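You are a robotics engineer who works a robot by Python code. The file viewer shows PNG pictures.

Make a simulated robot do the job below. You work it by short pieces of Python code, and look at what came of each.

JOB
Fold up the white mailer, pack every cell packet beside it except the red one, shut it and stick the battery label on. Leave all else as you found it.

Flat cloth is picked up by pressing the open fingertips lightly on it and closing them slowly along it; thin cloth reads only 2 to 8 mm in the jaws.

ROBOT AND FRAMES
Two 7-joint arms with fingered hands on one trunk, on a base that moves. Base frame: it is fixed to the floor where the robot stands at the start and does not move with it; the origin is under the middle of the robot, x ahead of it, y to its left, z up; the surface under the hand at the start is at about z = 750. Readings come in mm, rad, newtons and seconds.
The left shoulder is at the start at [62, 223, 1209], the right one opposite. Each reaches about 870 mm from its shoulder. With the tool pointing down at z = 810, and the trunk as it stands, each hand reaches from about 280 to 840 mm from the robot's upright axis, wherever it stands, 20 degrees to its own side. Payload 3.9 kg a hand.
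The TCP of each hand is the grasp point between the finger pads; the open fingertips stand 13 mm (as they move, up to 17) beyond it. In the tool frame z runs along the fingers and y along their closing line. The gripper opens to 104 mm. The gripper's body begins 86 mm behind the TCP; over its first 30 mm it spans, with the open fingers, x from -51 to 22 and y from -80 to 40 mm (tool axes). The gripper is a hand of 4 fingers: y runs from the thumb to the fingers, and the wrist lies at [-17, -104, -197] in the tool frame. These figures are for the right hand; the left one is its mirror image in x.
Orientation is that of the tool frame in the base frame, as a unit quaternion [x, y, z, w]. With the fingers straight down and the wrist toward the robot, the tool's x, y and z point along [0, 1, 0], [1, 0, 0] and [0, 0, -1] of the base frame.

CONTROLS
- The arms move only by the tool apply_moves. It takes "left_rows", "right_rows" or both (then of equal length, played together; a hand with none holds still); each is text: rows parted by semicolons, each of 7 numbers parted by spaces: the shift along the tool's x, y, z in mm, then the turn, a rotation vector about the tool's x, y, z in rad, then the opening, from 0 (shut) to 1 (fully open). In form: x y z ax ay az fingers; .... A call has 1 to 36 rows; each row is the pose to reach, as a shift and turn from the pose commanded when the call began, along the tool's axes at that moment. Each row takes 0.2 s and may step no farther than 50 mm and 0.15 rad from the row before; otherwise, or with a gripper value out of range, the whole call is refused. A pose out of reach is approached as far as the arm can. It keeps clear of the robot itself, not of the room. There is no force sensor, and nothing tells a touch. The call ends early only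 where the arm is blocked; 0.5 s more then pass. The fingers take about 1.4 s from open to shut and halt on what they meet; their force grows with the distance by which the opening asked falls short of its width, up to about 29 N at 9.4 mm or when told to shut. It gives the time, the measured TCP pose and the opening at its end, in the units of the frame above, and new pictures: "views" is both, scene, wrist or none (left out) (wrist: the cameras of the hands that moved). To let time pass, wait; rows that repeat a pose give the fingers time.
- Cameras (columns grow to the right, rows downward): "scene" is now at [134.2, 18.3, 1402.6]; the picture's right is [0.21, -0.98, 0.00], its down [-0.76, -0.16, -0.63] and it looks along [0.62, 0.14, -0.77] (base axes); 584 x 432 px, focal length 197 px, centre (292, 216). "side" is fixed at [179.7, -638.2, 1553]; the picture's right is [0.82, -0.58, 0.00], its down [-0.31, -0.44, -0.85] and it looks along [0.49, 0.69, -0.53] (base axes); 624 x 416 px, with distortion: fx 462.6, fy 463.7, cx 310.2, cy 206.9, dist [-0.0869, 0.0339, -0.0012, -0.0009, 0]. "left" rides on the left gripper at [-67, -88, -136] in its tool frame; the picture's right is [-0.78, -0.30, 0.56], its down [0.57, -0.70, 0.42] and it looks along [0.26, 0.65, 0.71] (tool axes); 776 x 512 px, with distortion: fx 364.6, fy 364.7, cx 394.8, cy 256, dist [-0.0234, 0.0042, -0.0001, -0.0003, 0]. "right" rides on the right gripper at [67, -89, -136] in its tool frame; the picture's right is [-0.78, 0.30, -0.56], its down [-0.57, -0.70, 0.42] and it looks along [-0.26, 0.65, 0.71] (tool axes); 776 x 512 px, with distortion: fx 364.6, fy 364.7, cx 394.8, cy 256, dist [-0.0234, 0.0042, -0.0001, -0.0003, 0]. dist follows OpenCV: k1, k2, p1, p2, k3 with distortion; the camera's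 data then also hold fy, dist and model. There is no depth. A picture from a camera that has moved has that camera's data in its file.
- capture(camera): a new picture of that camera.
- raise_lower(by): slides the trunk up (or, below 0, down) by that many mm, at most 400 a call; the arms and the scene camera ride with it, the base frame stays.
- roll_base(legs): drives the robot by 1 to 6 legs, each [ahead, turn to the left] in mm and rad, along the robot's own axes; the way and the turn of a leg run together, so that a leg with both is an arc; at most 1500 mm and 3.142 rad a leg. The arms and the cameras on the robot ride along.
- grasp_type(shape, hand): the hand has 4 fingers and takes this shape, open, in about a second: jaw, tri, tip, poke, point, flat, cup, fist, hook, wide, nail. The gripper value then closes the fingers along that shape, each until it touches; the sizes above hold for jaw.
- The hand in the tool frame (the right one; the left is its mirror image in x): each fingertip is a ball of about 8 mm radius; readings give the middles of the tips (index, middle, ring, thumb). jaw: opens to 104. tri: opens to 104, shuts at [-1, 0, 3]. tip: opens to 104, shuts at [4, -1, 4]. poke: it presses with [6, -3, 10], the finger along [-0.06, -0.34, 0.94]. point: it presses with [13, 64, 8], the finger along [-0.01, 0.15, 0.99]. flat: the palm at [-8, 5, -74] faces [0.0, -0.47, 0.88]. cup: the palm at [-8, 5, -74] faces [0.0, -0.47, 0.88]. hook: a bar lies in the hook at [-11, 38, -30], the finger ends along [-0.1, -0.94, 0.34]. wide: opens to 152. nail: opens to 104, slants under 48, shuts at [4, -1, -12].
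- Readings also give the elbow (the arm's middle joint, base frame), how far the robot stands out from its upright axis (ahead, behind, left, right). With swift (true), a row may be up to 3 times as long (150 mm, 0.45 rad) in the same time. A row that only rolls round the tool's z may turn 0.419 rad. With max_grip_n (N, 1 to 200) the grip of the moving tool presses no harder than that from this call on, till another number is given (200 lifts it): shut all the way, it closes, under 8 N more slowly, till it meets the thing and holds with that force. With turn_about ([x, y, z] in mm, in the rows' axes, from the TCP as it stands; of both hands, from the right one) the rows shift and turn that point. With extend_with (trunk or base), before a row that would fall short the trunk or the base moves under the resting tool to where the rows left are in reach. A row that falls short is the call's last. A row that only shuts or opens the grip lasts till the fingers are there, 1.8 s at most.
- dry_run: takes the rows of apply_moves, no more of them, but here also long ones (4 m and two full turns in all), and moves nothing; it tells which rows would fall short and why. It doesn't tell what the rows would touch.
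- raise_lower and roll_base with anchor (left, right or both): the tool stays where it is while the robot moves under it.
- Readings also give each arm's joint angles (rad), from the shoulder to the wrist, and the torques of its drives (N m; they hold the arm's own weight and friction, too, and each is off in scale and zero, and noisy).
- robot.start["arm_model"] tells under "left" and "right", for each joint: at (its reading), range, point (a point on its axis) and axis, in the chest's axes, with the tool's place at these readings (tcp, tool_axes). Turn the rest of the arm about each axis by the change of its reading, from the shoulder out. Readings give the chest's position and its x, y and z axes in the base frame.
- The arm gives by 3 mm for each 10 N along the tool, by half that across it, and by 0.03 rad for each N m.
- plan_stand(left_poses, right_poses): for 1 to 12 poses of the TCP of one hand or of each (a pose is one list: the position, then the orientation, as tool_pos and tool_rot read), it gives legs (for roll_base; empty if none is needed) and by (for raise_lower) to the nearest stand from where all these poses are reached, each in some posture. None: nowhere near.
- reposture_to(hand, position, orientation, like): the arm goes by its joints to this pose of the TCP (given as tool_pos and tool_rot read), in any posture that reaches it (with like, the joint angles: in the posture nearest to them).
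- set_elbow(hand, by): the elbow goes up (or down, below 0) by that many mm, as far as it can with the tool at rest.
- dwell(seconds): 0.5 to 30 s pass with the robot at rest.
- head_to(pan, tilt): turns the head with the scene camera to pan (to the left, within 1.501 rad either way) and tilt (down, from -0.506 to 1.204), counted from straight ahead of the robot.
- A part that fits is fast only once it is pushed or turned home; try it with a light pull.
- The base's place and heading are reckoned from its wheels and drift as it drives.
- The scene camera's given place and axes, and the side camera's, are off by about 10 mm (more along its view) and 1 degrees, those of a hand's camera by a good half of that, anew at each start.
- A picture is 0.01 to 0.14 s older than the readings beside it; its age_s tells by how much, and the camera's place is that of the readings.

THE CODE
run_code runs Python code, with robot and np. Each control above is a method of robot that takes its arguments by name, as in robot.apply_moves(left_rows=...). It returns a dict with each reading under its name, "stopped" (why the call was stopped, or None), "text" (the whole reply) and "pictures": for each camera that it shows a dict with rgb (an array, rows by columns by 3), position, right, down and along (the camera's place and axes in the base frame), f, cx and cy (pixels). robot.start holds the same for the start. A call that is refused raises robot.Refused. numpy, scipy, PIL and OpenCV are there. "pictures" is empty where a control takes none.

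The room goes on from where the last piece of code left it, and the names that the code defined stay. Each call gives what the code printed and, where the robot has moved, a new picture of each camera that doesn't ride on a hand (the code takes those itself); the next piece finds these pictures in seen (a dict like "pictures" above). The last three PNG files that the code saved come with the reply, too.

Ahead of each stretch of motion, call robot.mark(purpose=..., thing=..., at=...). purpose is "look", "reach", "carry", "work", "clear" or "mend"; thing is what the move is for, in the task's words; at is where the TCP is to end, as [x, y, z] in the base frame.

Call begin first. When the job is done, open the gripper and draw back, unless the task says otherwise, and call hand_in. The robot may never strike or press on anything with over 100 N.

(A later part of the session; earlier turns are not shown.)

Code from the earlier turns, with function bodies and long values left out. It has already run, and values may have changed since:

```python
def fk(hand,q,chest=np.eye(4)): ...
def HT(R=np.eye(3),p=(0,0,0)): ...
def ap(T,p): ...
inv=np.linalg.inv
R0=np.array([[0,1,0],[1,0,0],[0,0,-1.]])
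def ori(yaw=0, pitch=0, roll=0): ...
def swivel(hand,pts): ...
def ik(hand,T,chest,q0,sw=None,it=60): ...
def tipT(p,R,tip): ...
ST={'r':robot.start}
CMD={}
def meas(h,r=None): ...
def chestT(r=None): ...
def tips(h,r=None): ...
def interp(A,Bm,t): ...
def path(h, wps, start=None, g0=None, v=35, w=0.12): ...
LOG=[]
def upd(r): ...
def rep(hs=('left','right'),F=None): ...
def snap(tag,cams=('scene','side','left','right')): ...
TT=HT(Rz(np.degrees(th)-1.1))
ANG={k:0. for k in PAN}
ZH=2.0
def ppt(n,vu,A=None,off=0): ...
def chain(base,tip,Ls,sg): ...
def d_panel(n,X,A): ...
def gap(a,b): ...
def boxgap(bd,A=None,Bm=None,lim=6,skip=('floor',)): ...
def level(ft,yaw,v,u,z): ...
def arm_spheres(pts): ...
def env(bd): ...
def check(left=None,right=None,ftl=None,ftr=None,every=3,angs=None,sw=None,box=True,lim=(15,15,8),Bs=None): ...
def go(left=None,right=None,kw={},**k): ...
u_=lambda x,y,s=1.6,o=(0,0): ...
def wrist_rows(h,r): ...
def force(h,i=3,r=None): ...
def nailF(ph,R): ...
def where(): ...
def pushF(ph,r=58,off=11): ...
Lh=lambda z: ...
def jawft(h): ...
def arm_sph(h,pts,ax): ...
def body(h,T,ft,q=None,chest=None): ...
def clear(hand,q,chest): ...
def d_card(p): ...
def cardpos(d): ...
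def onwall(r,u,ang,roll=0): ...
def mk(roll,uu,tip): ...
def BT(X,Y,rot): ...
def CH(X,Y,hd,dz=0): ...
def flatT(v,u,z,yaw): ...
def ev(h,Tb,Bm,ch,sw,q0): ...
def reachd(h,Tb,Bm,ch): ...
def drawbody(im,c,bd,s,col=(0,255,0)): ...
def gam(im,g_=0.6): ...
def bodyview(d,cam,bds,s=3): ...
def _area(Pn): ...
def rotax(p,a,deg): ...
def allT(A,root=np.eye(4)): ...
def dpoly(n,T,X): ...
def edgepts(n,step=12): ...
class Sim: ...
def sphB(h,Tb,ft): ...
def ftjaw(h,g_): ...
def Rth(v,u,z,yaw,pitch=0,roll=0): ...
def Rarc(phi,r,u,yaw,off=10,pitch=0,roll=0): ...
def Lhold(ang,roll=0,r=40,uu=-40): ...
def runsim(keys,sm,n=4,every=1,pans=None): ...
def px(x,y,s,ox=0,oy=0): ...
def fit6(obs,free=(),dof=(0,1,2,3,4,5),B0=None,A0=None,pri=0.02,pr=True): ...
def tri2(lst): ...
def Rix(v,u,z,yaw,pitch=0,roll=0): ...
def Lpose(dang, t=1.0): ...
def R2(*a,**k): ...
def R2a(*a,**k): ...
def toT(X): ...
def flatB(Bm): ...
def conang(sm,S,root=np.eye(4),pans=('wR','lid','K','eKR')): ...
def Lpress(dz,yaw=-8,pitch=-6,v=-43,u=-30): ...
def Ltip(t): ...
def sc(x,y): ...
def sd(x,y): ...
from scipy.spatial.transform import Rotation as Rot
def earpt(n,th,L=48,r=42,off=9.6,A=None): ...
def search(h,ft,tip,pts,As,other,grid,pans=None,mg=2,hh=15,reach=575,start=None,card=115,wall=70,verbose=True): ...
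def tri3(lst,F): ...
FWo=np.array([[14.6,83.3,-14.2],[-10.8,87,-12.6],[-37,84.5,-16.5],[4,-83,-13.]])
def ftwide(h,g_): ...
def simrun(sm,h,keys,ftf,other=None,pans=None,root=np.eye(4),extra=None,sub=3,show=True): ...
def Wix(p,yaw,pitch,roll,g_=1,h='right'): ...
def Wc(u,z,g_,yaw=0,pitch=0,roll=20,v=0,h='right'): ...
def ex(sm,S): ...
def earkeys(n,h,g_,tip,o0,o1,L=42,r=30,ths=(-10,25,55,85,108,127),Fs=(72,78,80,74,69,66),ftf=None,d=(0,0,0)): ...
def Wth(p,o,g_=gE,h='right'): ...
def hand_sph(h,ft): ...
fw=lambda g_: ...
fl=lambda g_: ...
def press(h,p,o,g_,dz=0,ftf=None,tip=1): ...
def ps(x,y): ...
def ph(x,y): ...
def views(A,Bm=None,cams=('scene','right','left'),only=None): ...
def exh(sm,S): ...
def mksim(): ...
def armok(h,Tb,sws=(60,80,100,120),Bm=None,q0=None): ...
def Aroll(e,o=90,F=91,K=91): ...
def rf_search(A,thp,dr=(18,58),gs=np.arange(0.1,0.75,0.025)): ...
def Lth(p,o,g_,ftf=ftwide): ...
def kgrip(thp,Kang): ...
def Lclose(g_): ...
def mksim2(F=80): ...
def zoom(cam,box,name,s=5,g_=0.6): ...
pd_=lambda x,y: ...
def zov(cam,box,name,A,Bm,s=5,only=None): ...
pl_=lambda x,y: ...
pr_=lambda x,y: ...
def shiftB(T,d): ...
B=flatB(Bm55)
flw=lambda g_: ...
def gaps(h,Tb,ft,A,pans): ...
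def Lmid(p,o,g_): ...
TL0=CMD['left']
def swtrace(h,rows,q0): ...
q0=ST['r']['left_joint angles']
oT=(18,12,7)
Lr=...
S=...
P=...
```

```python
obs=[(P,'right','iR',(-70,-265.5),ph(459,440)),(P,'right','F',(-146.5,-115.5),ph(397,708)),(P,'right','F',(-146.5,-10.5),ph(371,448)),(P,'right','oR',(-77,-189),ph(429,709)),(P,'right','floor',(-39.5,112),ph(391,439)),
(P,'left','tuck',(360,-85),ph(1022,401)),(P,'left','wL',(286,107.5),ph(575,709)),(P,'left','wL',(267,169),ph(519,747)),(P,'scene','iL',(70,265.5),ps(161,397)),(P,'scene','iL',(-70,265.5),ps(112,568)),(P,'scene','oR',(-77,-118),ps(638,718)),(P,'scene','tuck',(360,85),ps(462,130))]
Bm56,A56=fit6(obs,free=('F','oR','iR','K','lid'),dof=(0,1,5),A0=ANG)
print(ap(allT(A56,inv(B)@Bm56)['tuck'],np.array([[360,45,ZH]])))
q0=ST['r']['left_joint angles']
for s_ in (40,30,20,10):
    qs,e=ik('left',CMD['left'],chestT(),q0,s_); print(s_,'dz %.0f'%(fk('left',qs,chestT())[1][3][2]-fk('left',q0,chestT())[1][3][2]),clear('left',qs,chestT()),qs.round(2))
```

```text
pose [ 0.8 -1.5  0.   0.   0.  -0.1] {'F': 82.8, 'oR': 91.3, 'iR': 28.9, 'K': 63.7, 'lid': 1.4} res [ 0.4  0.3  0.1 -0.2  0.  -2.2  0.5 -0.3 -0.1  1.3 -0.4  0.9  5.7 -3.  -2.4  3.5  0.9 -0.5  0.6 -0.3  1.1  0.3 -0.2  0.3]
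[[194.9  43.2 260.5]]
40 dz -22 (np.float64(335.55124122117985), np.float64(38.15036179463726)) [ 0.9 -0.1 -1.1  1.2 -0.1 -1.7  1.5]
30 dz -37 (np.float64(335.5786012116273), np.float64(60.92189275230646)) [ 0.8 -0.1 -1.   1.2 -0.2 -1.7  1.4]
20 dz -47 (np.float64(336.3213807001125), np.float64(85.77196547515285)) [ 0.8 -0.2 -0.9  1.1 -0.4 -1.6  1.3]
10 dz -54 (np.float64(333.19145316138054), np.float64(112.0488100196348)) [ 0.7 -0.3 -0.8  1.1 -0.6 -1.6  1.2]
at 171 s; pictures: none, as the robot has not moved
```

```python
robot.mark(purpose='work',thing='stand the back wall of the mailer upright',at=(B@Lmid((130,50,258),(13,10,4),0.5))[:3,3].round().tolist())
upd(robot.set_elbow(hand='left',by=-47)); rep(['left'])
Lr=path('left',[(B@Lmid((231,48,250),(17,11,6),0.5),0.5,32),(B@Lmid((222,48,236),(16,10,5),0.5),0.5,32),(B@Lmid((190,49,246),(15,10,4),0.5),0.5,20),(B@Lmid((160,50,254),(14,9,3),0.5),0.5,20),(B@Lmid((130,50,259),(12,9,2),0.5),0.5,20)])
if go(Lr,None,ftl=fl,ftr=fw,box=False,every=3,lim=(15,30,15)):
    P=snap('c9'); views(dict(ANG,K=75,lid=8,F=83),B)
```

```text
left jaw w 51.5 tcp [203.7  24.3 276.1] err [-0.1 -3.1 -0.4] 0.004 sw 33 clr 334 57 q [0.866, -0.138, -1.026, 1.173, -0.183, -1.676, 1.396]
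   tips [[239.2, 25.5, 277.6], [233.8, 45.0, 280.7], [226.5, 64.0, 285.4], [171.5, 15.7, 266.1]]
 2 hh(124, arm, palm) | l e0 sw31 j6 -1.6 j7 1.4 env(308, 49, 221.7) 
 5 hh(124, tT, r1) | l e0 sw29 j6 -1.7 j7 1.4 env(279, 46, 236.2) 
 7 hh(110, tT, m1) | l e0 sw28 j6 -1.8 j7 1.4 env(262, 43, 241.4) 
DRY 8 ['every row is in reach']
left jaw w 51.5 tcp [ 97.9  33.9 256.3] err [-1.   1.7 -0.9] 0.004 sw 40 clr 266 9 q [0.714, 0.093, -1.251, 1.674, -0.117, -1.801, 1.541]
   tips [[133.4, 31.8, 257.0], [129.8, 52.0, 258.4], [124.5, 71.9, 261.3], [64.7, 27.5, 247.7]]
at 174 s; pictures: scene, side, a.png, b.png, c.png
```

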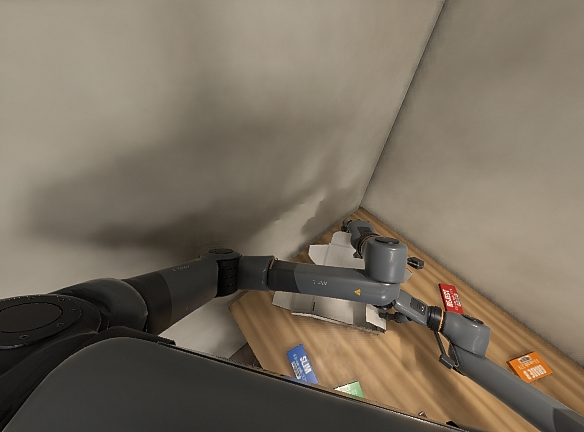

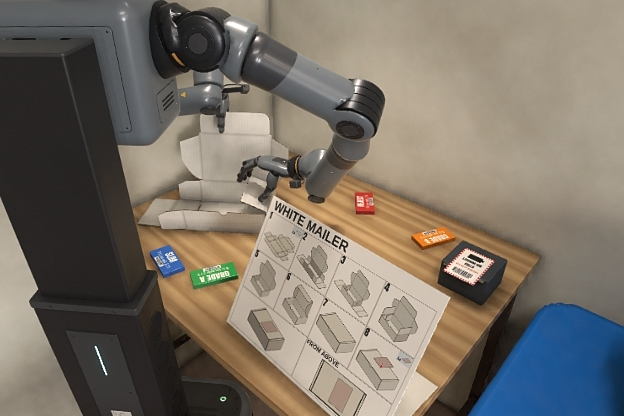

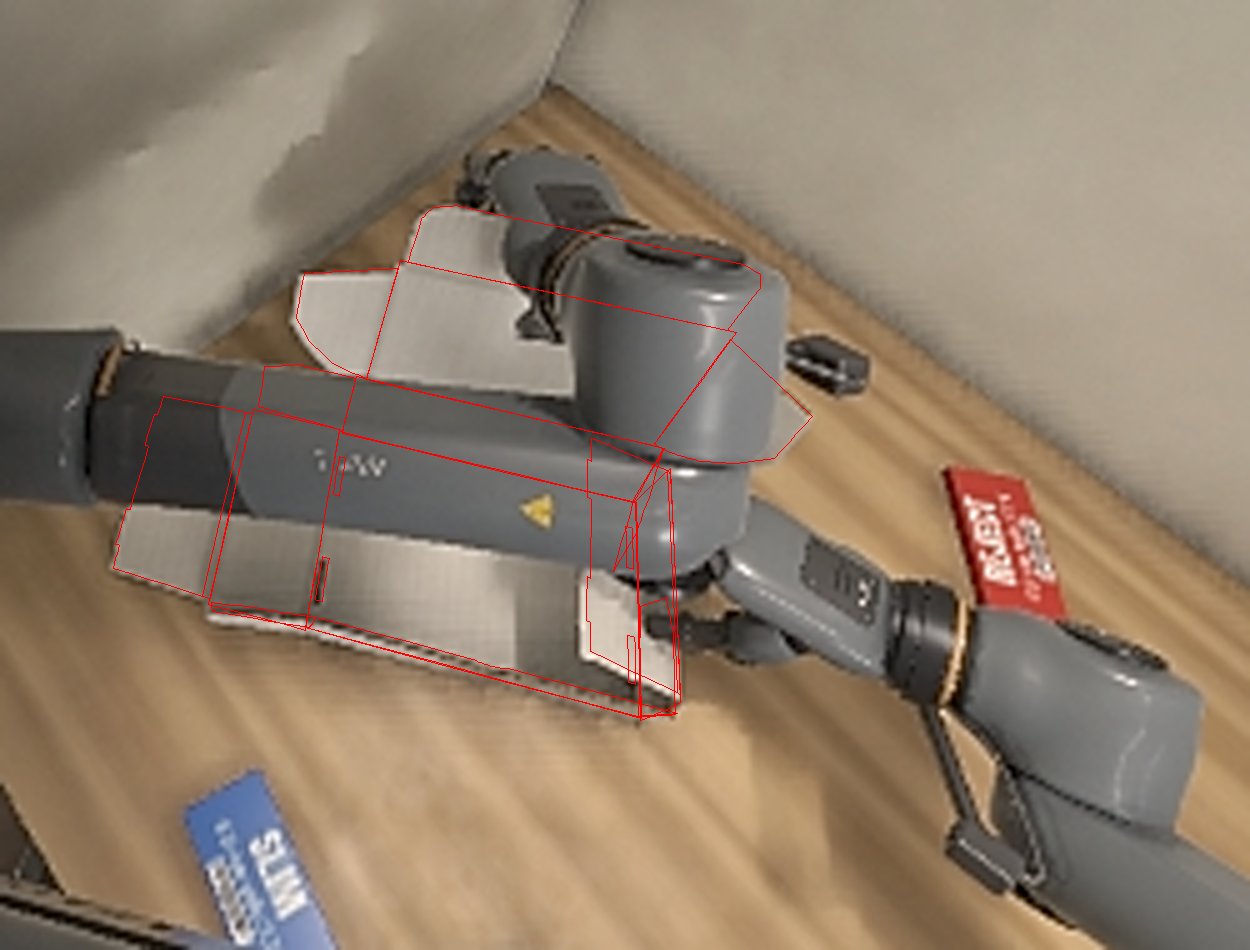

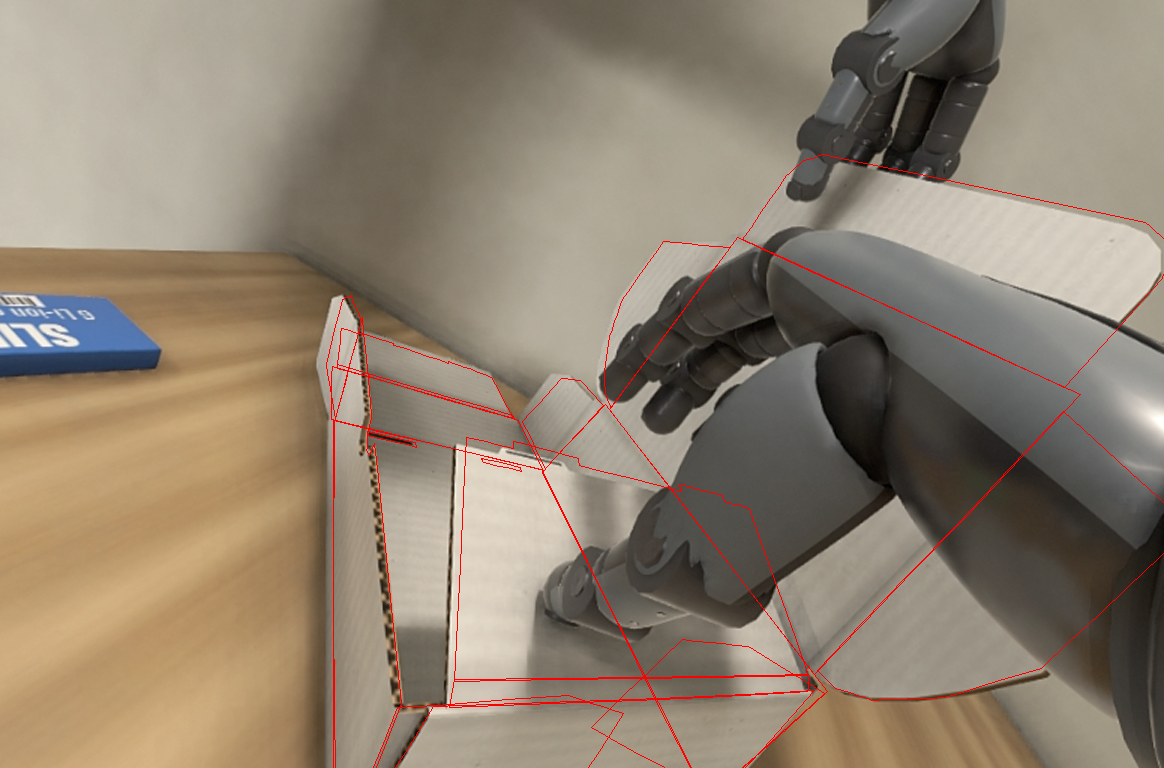

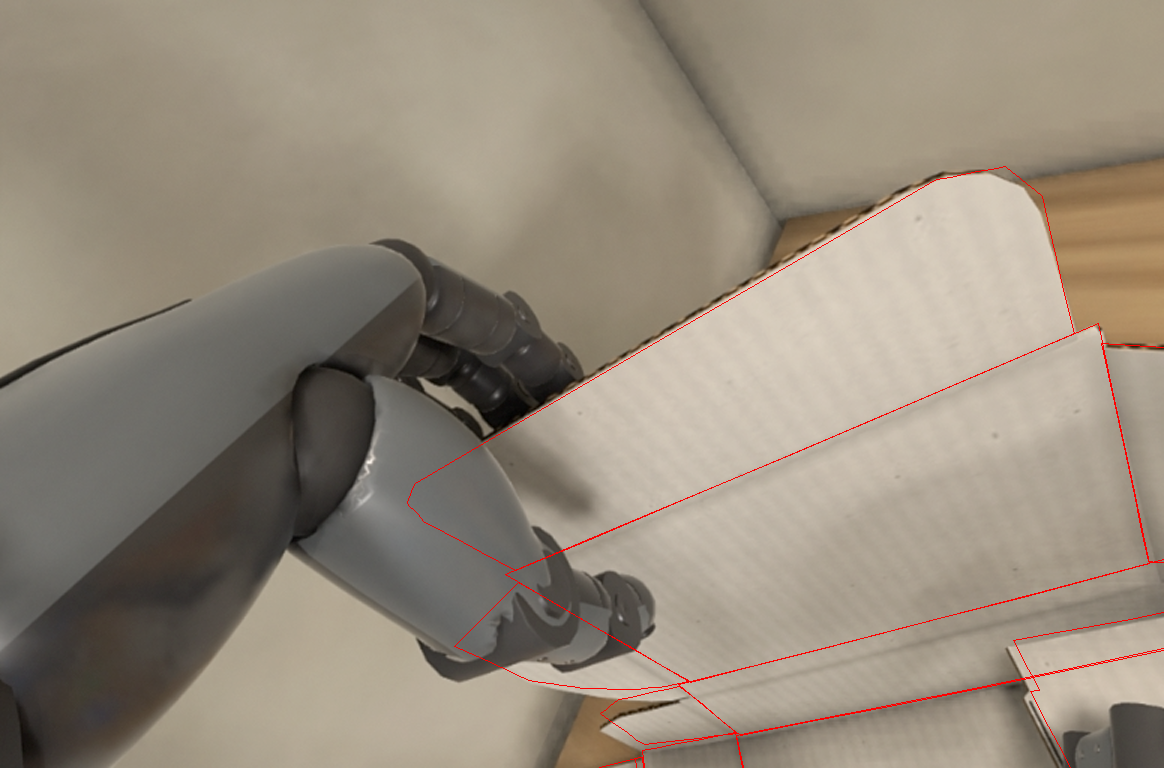

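```python
q0=ST['r']['left_joint angles']
def swtab(Tb,h='left',sws=(10,20,30,40)):
    o=[]
    for s_ in sws:
        q,e=ik(h,B@Tb,chestT(),ST['r'][h+'_joint angles'],s_); o.append(f"sw{s_} e{e:.0f} j2 {q[1]:.2f} j6 {q[5]:.2f} w{clear(h,q,chestT())[1]:.0f}")
    return ' | '.join(o)
print('now',swtab(inv(B)@CMD['left']))
for o in [(8,8,2),(0,10,0),(10,20,0),(10,30,0),(20,20,0),(20,30,-10),(0,30,-10),(20,20,-15),(30,20,-20)]:
    print(o,swtab(Lmid((68,50,258),o,0.5)))
print([ (round(r['left_joint angles'][1],2),round(swivel('left',fk('left',r['left_joint angles'],chestT())[1]))) for r in LOG[-25:]])
```

```text
now sw10 e0 j2 -0.16 j6 -1.67 w106 | sw20 e0 j2 -0.07 j6 -1.73 w71 | sw30 e0 j2 0.02 j6 -1.77 w38 | sw40 e0 j2 0.09 j6 -1.80 w9
(8, 8, 2) sw10 e0 j2 -0.08 j6 -1.74 w104 | sw20 e0 j2 0.00 j6 -1.81 w66 | sw30 e0 j2 0.08 j6 -1.85 w32 | sw40 e0 j2 0.15 j6 -1.88 w1
(0, 10, 0) sw10 e0 j2 0.01 j6 -1.60 w91 | sw20 e0 j2 0.09 j6 -1.67 w52 | sw30 e0 j2 0.17 j6 -1.72 w16 | sw40 e0 j2 0.24 j6 -1.75 w-16
(10, 20, 0) sw10 e0 j2 -0.03 j6 -1.63 w103 | sw20 e0 j2 0.03 j6 -1.72 w67 | sw30 e0 j2 0.09 j6 -1.80 w35 | sw40 e0 j2 0.14 j6 -1.86 w7
(10, 30, 0) sw10 e0 j2 -0.00 j6 -1.55 w101 | sw20 e0 j2 0.05 j6 -1.66 w68 | sw30 e0 j2 0.10 j6 -1.76 w38 | sw40 e0 j2 0.13 j6 -1.84 w13
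(20, 20, 0) sw10 e0 j2 -0.13 j6 -1.77 w119 | sw20 e0 j2 -0.07 j6 -1.86 w86 | sw30 e0 j2 -0.01 j6 -1.93 w57 | sw40 e0 j2 0.04 j6 -1.99 w31
(20, 30, -10) sw10 e0 j2 -0.06 j6 -1.65 w112 | sw20 e0 j2 -0.01 j6 -1.75 w80 | sw30 e0 j2 0.03 j6 -1.85 w52 | sw40 e0 j2 0.07 j6 -1.93 w28
(0, 30, -10) sw10 e0 j2 0.16 j6 -1.28 w75 | sw20 e0 j2 0.23 j6 -1.39 w37 | sw30 e0 j2 0.28 j6 -1.49 w4 | sw40 e0 j2 0.32 j6 -1.58 w-24
(20, 20, -15) sw10 e0 j2 -0.02 j6 -1.62 w102 | sw20 e0 j2 0.04 j6 -1.72 w66 | sw30 e0 j2 0.10 j6 -1.80 w35 | sw40 e0 j2 0.14 j6 -1.86 w8
(30, 20, -20) sw10 e0 j2 -0.09 j6 -1.72 w114 | sw20 e0 j2 -0.03 j6 -1.81 w81 | sw30 e0 j2 0.02 j6 -1.90 w51 | sw40 e0 j2 0.07 j6 -1.96 w25
[(-0.01, 14), (0.12, 14), (-0.03, 22), (-0.03, 22), (-0.03, 22), (-0.03, 22), (-0.03, 22), (-0.04, 27), (-0.04, 27), (-0.04, 27), (-0.04, 27), (-0.04, 27), (-0.04, 27), (-0.04, 27), (-0.04, 27), (0.08, 28), (-0.04, 26), (0.17, 26), (0.17, 26), (0.14, 28), (0.16, 25), (0.15, 26), (-0.02, 50), (-0.14, 33), (0.09, 40)]
at 174 s; pictures: none, as the robot has not moved
```

```python
upd(robot.set_elbow(hand='left',by=-60)); rep(['left'])
Lr=path('left',[(B@Lmid((100,48,261),(13,13,1),0.5),0.5,16),(B@Lmid((70,46,259),(14,18,0),0.5),0.5,16)])
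if go(Lr,None,ftl=fl,ftr=fw,box=False,every=2,lim=(15,45,15)):
    P=snap('c10'); views(dict(ANG,K=85,lid=11,F=83,sR=40,iR=30,eKR=90),B); rep(['right'])
```

```text
left jaw w 51.5 tcp [ 97.5  33.6 256.2] err [-1.3  1.4 -1. ] 0.007 sw 19 clr 261 75 q [0.469, -0.073, -1.079, 1.604, -0.422, -1.723, 1.292]
   tips [[133.0, 31.4, 256.6], [129.5, 51.6, 258.0], [124.2, 71.5, 260.9], [64.2, 27.2, 248.0]]
 1 hh(95, tT, m1) | l e0 sw19 j6 -1.8 j7 1.4 env(227, 77, 238.8) 
 3 hh(82, tT, m1) | l e0 sw19 j6 -1.8 j7 1.5 env(195, 79, 231.2) 
DRY 4 ['every row is in reach']
left jaw w 51.5 tcp [ 39.   26.9 252. ] err [-1.1 -0.3 -0.3] 0.004 sw 22 clr 195 70 q [0.414, -0.009, -1.309, 1.691, -0.593, -1.803, 1.496]
   tips [[74.0, 25.9, 258.3], [69.8, 45.9, 259.0], [63.8, 67.3, 261.8], [7.8, 19.5, 238.3]]
right wide w 60.9 tcp [-25.9 -70.3 117.9] err [ 0.9 -0.2  2.9] 0.003 sw 102 clr 113 452 q [-0.08, 1.216, -0.916, 1.623, -0.154, 0.798, 0.82]
   tips [[-19.4, -36.4, 137.4], [-0.1, -44.3, 133.5], [19.4, -54.7, 134.3], [-41.8, -97.8, 94.0]]
at 177 s; pictures: scene, side, a.png, b.png, c.png
```

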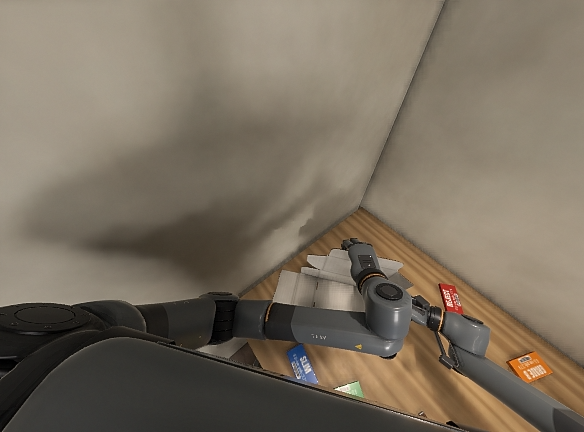

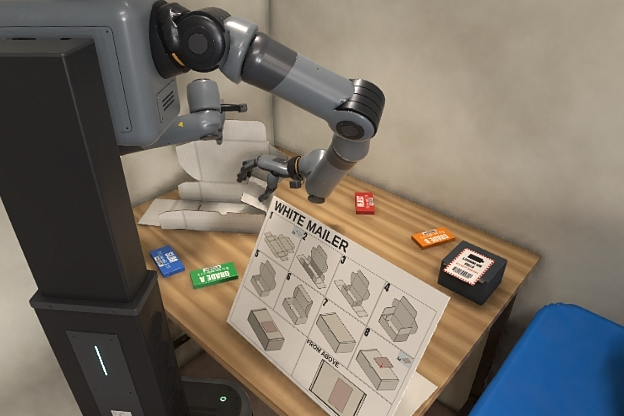

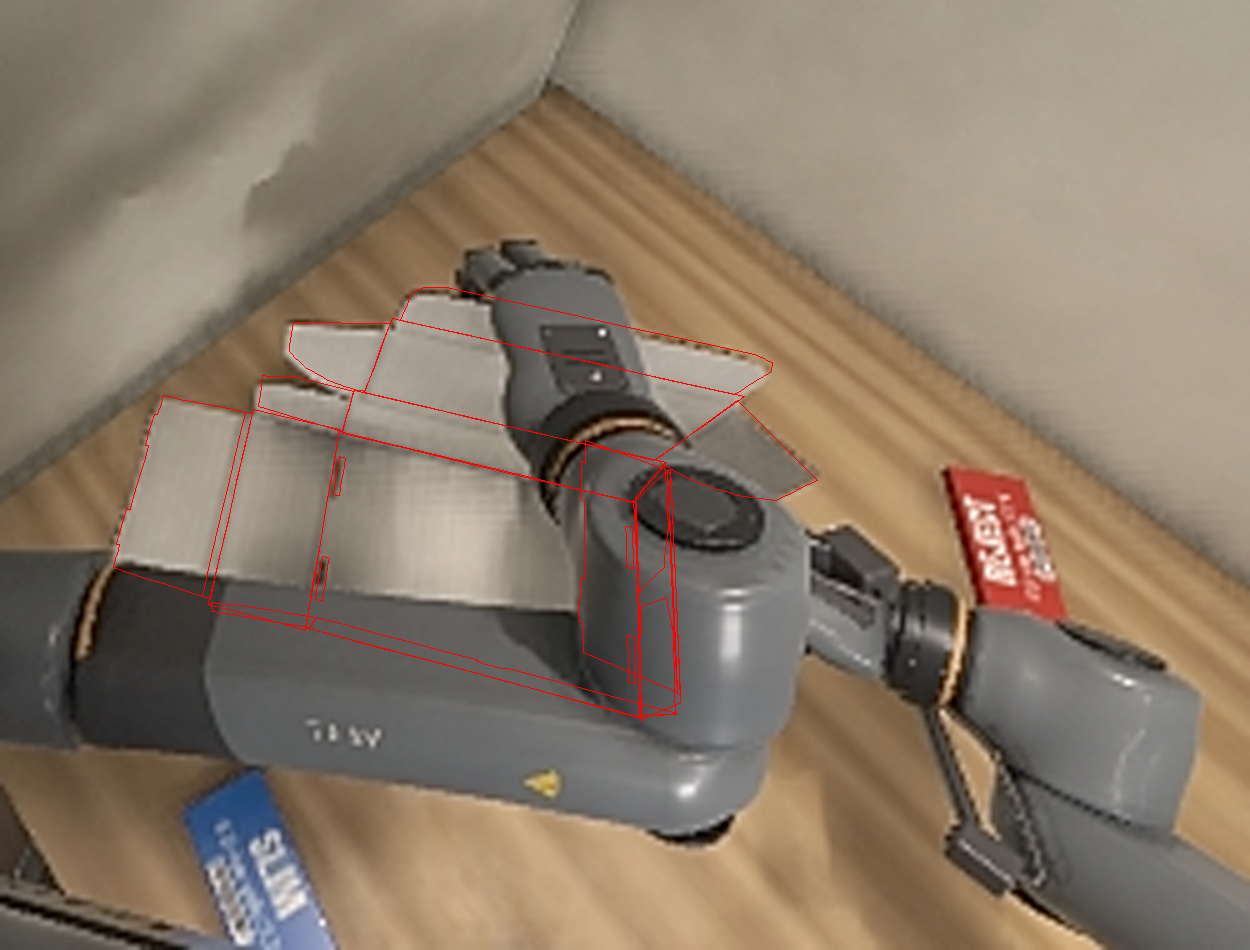

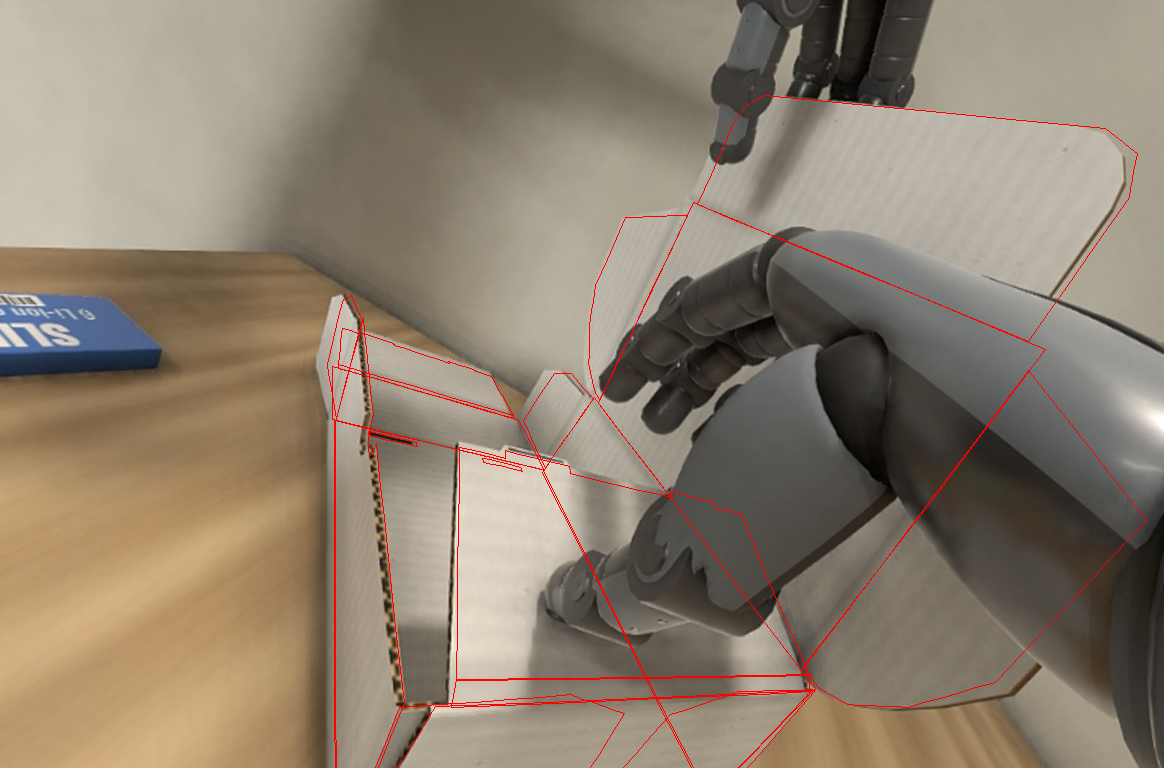

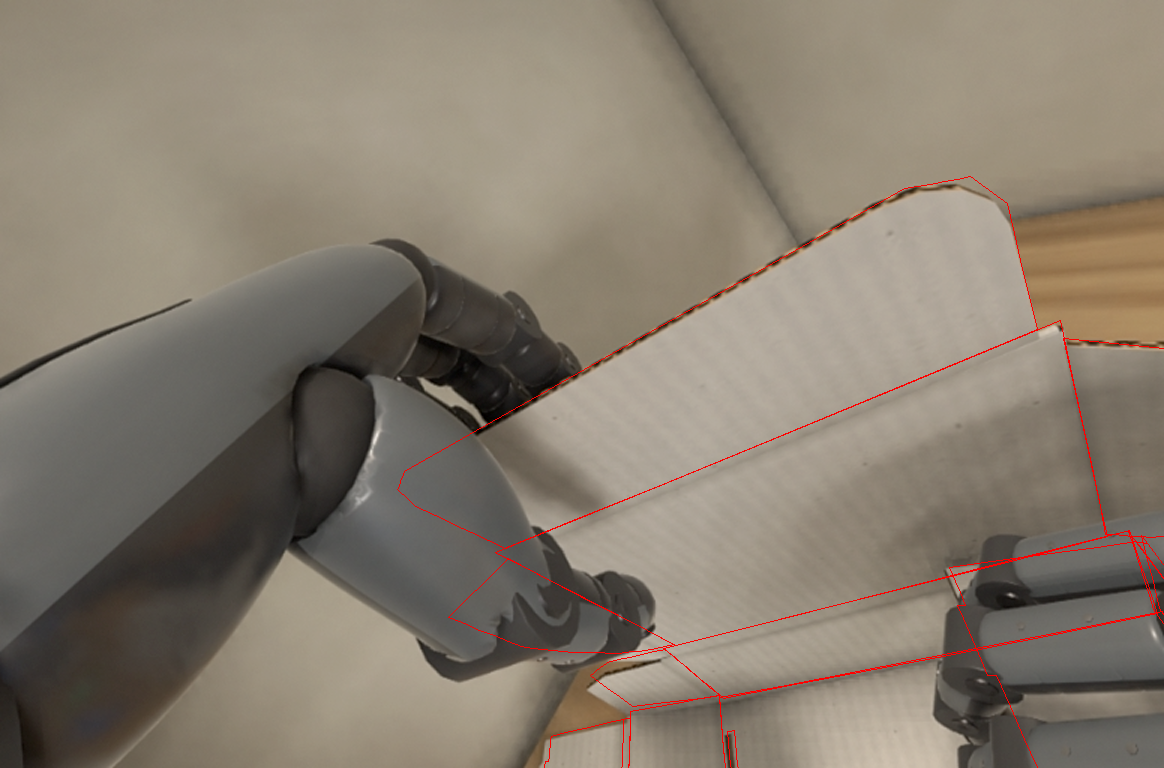

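```python
import linecache
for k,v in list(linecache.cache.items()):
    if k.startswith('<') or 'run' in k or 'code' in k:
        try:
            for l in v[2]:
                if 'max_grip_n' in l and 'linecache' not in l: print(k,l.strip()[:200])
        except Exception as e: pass
print(ST['r']['text'][:1500])
obs=[(P,'right','iR',(-70,-265.5),ph(457,444)),(P,'right','F',(-146.5,-115.5),ph(398,707)),(P,'right','F',(-146.5,-10.5),ph(372,448)),(P,'right','oR',(-77,-189),ph(430,709)),(P,'right','floor',(-39.5,112),ph(391,439)),(P,'right','wL',(267,169),ph(622,218)),
(P,'left','lid',(294,-107.5),ph(1059,327)),(P,'left','iR',(70,-265.5),ph(946,569)),(P,'left','floor',(75.5,116.5),ph(721,698)),(P,'left','eKL',(144.5,115.5),ph(663,660)),(P,'scene','iL',(70,265.5),ps(161,397))]
Bm57,A57=fit6(obs,free=('F','oR','iR','K','lid'),dof=(0,1,5),A0=dict(ANG,K=87,lid=10,sR=38,iR=32,F=83))
```

```text
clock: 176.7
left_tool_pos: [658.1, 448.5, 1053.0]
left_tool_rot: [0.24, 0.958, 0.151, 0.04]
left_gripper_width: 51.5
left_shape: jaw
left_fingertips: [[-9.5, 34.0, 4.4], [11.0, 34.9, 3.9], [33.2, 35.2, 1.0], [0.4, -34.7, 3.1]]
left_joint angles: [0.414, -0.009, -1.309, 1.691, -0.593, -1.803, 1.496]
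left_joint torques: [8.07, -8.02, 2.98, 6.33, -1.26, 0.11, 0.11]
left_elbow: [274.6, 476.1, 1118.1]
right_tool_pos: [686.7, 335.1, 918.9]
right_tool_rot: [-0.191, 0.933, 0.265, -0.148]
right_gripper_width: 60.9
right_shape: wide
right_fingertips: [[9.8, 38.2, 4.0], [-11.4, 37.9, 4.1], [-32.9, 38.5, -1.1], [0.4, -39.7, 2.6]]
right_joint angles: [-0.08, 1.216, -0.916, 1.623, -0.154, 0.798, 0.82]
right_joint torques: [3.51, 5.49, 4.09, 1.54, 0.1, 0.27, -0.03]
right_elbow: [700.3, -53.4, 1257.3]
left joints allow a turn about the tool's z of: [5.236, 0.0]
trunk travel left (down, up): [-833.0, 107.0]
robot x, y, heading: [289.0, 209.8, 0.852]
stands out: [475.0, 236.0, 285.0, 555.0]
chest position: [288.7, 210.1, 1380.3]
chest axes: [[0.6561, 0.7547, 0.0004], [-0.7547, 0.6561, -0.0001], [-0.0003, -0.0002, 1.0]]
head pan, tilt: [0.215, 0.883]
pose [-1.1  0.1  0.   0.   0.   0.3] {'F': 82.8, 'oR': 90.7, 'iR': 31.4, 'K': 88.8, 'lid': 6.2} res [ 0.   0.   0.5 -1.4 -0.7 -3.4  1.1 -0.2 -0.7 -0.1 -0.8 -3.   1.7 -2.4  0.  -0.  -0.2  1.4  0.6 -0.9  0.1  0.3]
at 177 s; pictures: none, as the robot has not moved
```

```python
def ftwide(h,g_):
    sh=np.array([[7,8,4],[-11,8,4],[-30,8,0],[0,-9,3.]]); jo=np.array([[12,59,4],[-11,60,4],[-35,60,0],[0,-61.5,2.]]); gs=[0,0.684,1]
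    f=np.array([[np.interp(g_,gs,[sh[i,j],jo[i,j],FWo[i,j]]) for j in range(3)] for i in range(4)])
    if g_>0.684: t=(g_-0.684)/0.316; f[:,2]=jo[:,2]+(FWo[:,2]-jo[:,2])*(0.35*t+0.65*t*t)
    if h=='left': f[:,0]*=-1
    return f
fw=lambda g_: ftwide('right',g_); flw=lambda g_: ftwide('left',g_)
B=flatB(Bm57); ANG.update(F=83,oR=90.5,sR=37,iR=33,K=88.5,lid=6,eKR=90,eFR=90)
def eul(R):
    a=Rot.from_matrix(R@R0.T).as_euler('ZXY',degrees=True); return (round(a[0],1),round(-a[2],1),round(a[1],1))
TRc=inv(B)@CMD['right']; TRm=inv(B)@meas('right'); print(eul(TRc[:3,:3]),eul(TRm[:3,:3]),ap(TRc,fw(0.4)).round(1).tolist(),ap(inv(B),tips('right')).round(1).tolist())
def onin(A,X):
    L=dpoly('iR',allT(A)['iR'],np.atleast_2d(X))[1]; return np.c_[L[:,0],-L[:,1]-196,-(L[:,2]-ZH)].round(1).tolist()
print(onin(ANG,ap(inv(B),tips('right'))))
A8=dict(ANG,oR=90,sR=41,iR=39)
for o in [(75,12,5),(75,14,8),(80,12,3)]:
    T=Wth((-33,-95,90),o,0.19); print(o,onin(A8,ap(T,fw(0.19))),armok('right',T,sws=(100,)))
```

```text
(np.float64(67.9), np.float64(34.0), np.float64(10.0)) (np.float64(68.0), np.float64(34.1), np.float64(10.1)) [[-19.6, -36.4, 134.3], [-0.3, -43.8, 131.0], [19.4, -54.2, 130.4], [-41.8, -97.8, 91.1]] [[-18.5, -36.5, 137.4], [0.7, -44.5, 133.5], [20.2, -54.9, 134.3], [-41.2, -97.7, 94.0]]
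[[-18.5, 92.4, 29.5], [0.7, 83.6, 28.4], [20.2, 74.0, 32.7], [-41.2, 20.1, 9.0]]
(75, 12, 5) [[-28.7, 67.1, 8.9], [-10.0, 62.1, 8.1], [9.7, 56.5, 11.3], [-33.0, 20.8, 8.0]] [(100, 0, 156, 407, 0.6, 1.3)]
(75, 14, 8) [[-28.1, 66.9, 10.9], [-9.5, 61.9, 9.1], [10.3, 55.8, 11.2], [-33.0, 20.8, 8.0]] [(100, 0, 158, 409, 0.7, 1.3)]
(80, 12, 3) [[-33.0, 67.3, 8.6], [-13.9, 64.1, 8.2], [6.2, 60.2, 11.8], [-33.0, 20.8, 8.0]] [(100, 0, 161, 404, 0.6, 1.2)]
at 177 s; pictures: none, as the robot has not moved
```

```python
def keyrows(ks,pin,h='right',ftf=None):
    # ks: (p,o,g,n); the tip `pin` follows a straight line between keys
    ftf=ftf or ftwide; rows=[]
    for a,b in zip(ks[:-1],ks[1:]):
        for i in range(1,b[3]+1):
            t=i/b[3]; g_=a[2]+(b[2]-a[2])*t; R_=interp(HT(ori(*a[1]),np.zeros(3)),HT(ori(*b[1]),np.zeros(3)),t)[:3,:3]
            rows.append((B@tipT(np.array(a[0])*(1-t)+np.array(b[0])*t,R_,ftf(h,g_)[pin]),g_))
    return rows
Rr=keyrows([((-41.8,-97.8,91.1),(67.9,34,10),0.4,0),((-41,-93.5,88.5),(76,16,5),0.2,6)],3)
A8=dict(ANG,oR=90,sR=40,iR=38)
for T,g_ in Rr: print(round(g_,2),onin(A8,ap(inv(B)@T,fw(g_))))
robot.mark(purpose='work',thing='roll the right inner wall of the mailer over the ears',at=Rr[-1][0][:3,3].round().tolist())
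if go(None,Rr,ftl=fl,ftr=fw,box=False,every=3,lim=(40,30,15)):
    print(ST['r']['right_fingertips'])
    P=snap('c11'); views(A8,B); print(onin(A8,ap(inv(B),tips('right'))))
```

```text
0.37 [[-22.9, 85.8, 32.1], [-3.6, 78.4, 30.6], [16.1, 68.9, 32.6], [-41.7, 19.2, 8.3]]
0.33 [[-26.2, 83.5, 26.3], [-6.9, 76.7, 25.0], [12.9, 68.0, 27.4], [-41.5, 19.8, 7.7]]
0.3 [[-29.2, 80.7, 21.0], [-10.0, 74.5, 19.9], [9.8, 66.5, 22.5], [-41.4, 20.4, 7.1]]
0.27 [[-32.1, 77.6, 16.1], [-13.0, 71.8, 15.2], [6.9, 64.7, 18.1], [-41.3, 21.0, 6.5]]
0.23 [[-34.7, 74.0, 11.8], [-15.7, 68.8, 11.0], [4.2, 62.4, 14.1], [-41.1, 21.6, 6.0]]
0.2 [[-37.1, 70.1, 8.0], [-18.2, 65.4, 7.3], [1.6, 59.9, 10.6], [-41.0, 22.3, 5.4]]
 2 hh(87, tT, m1) | r e0 sw104 j6 0.7 j7 0.9 env(130, 273, 81.3) 
 5 hh(88, tT, m0) | r e0 sw106 j6 0.6 j7 1.0 env(150, 280, 80.0) 
DRY 6 ['every row is in reach']
right wide w 29.9 tcp [-34.5 -70.   97.9] err [0.2 1.8 0.1] 0.003 sw 106 clr 151 417 q [0.145, 1.333, -1.121, 1.714, -0.459, 0.592, 1.033]
   tips [[-37.4, -45.2, 102.0], [-17.6, -50.3, 99.2], [1.7, -56.5, 101.4], [-39.5, -87.4, 90.4]]
[[9.2, 23.3, 3.3], [-11.4, 22.9, 4.2], [-31.4, 22.8, 0.0], [-0.1, -19.5, 2.2]]
[[-37.4, 72.3, 8.6], [-17.6, 66.7, 6.9], [1.7, 61.2, 10.3], [-39.5, 28.6, 6.0]]
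at 179 s; pictures: scene, side, a.png, b.png, c.png
```

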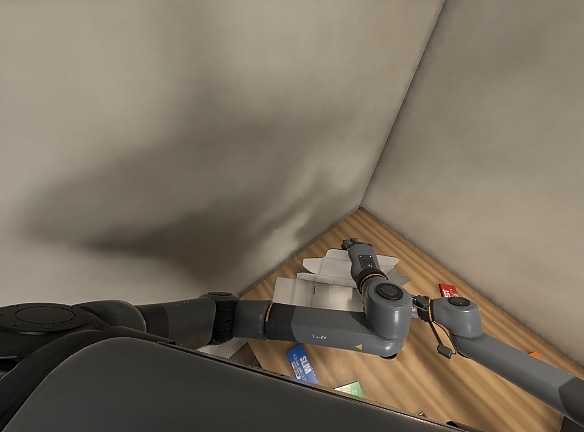

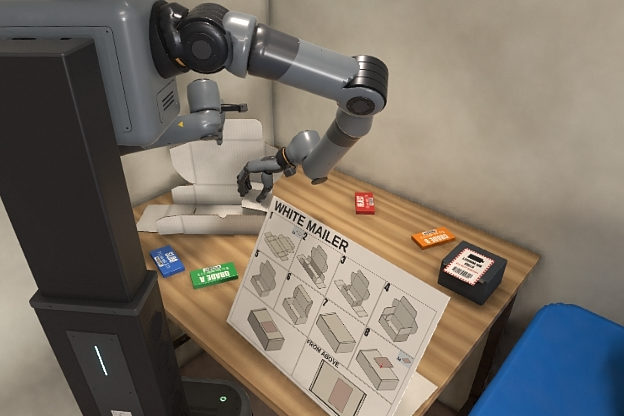

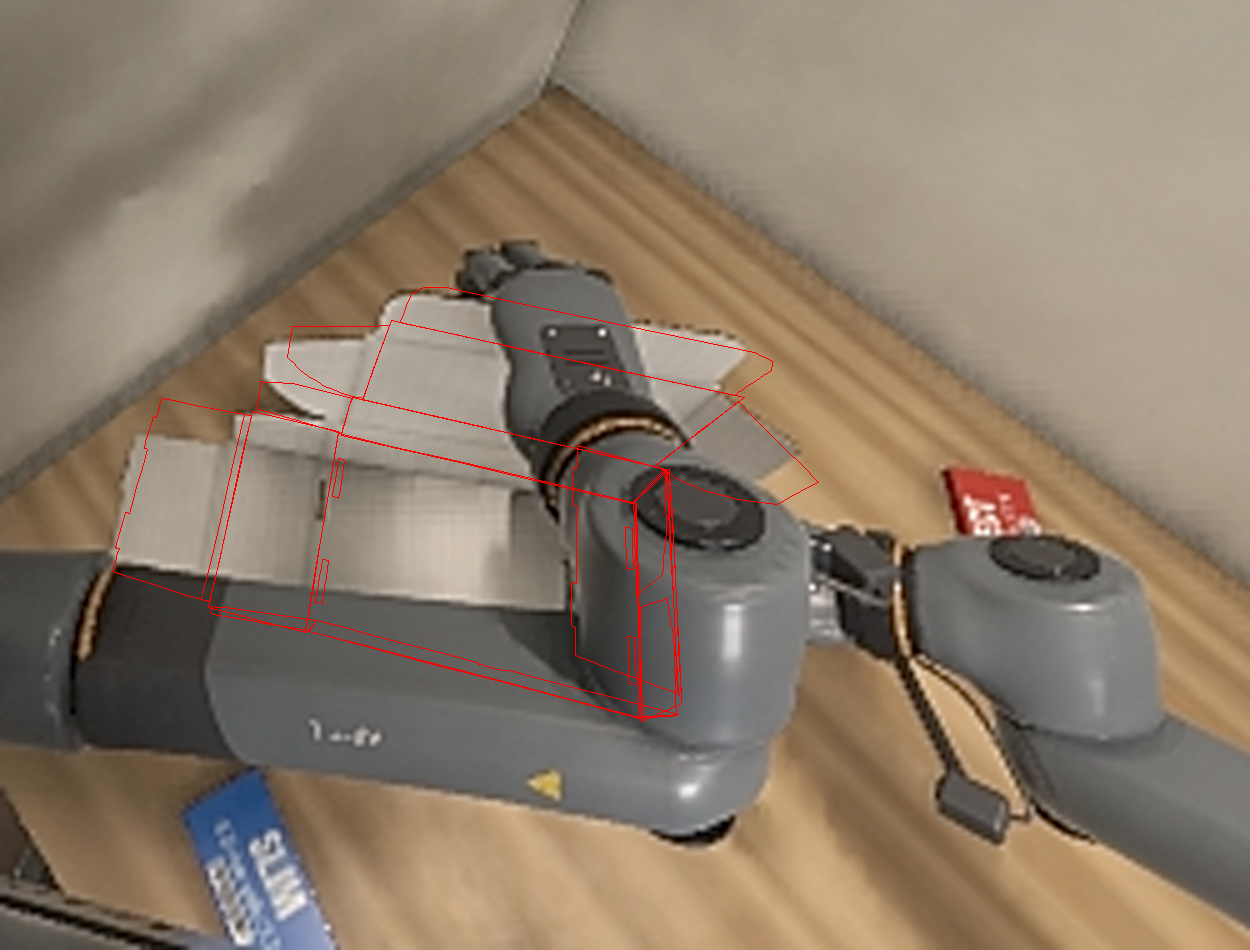

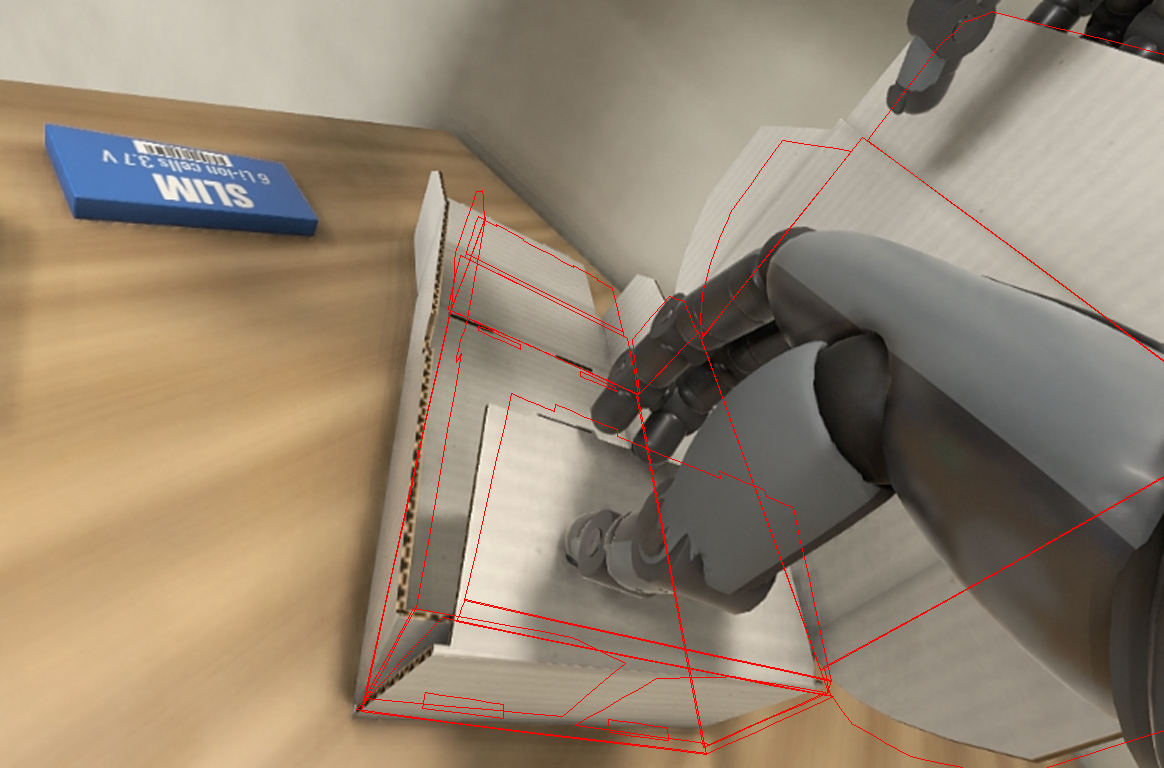

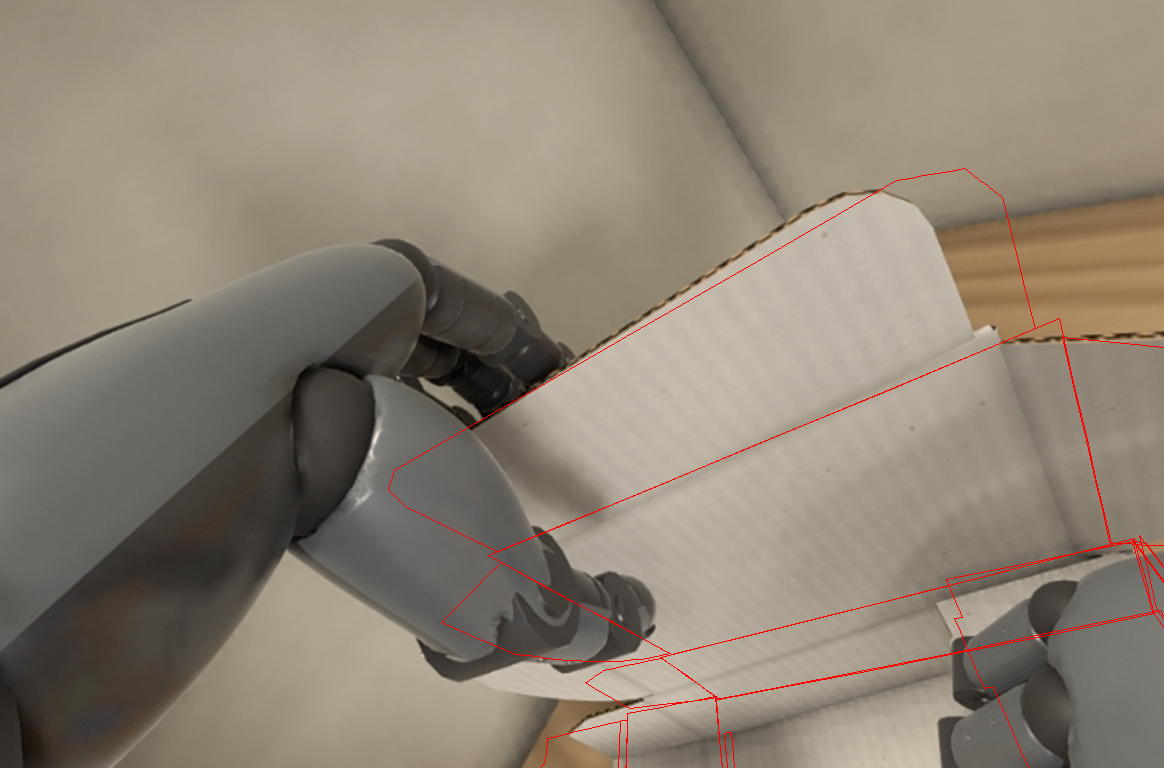

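```python
obs=[(P,'right','iR',(-70,-265.5),ph(487,406)),(P,'right','F',(-146.5,-115.5),ph(402,612)),(P,'right','oR',(-77,-189),ph(434,652)),(P,'right','oR',(-77,-118),ph(358,710)),(P,'right','floor',(-39.5,112),ph(472,324)),(P,'right','floor',(39.5,112),ph(574,364)),(P,'right','wL',(267,169),ph(759,128)),(P,'right','eKL',(129,186.5),ph(638,275)),
(P,'left','lid',(294,-107.5),ph(994,328)),(P,'left','iR',(70,-265.5),ph(937,601)),(P,'left','eKL',(144.5,115.5),ph(642,701)),(P,'scene','iL',(70,265.5),ps(134,435)),(P,'scene','wL',(267,169),ps(265,345))]
Bm58,A58=fit6(obs,free=('F','oR','iR','K','lid'),dof=(0,1,5),A0=dict(ANG,oR=80,sR=45,iR=45))
views(A58,Bm58)
X=ap(inv(Bm58),tips('right')); print(X.round(1).tolist(),onin(A58,X))
print(ap(inv(TT)@Bm58,np.array([[70,265.5,0],[-70,265.5,0],[0,0,0]])))
```

```text
pose [-10.7   5.8   0.    0.    0.    4.9] {'F': 81.1, 'oR': 84.5, 'iR': 41.9, 'K': 89.3, 'lid': 1.5} res [ 1.1  0.9  0.1 -2.   1.8 -1.9 -2.4  1.2 -0.3 -0.1 -0.5 -0.4 -1.2 -6.8  1.3 -0.9 -0.1 -2.6  2.4 -0.6  1.7 -1.   0.8 -0.3  1.   0.3]
[[-31.0, -48.5, 102.0], [-11.7, -55.3, 99.2], [7.1, -63.0, 101.4], [-36.6, -90.4, 90.4]] [[-31.0, 75.3, 12.6], [-11.7, 68.2, 10.8], [7.1, 60.8, 14.2], [-36.6, 32.2, 7.4]]
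[[579.6 509.1 801. ]
 [475.3 415.7 801. ]
 [704.6 264.6 801. ]]
at 179 s; pictures: a.png, b.png, c.png
```

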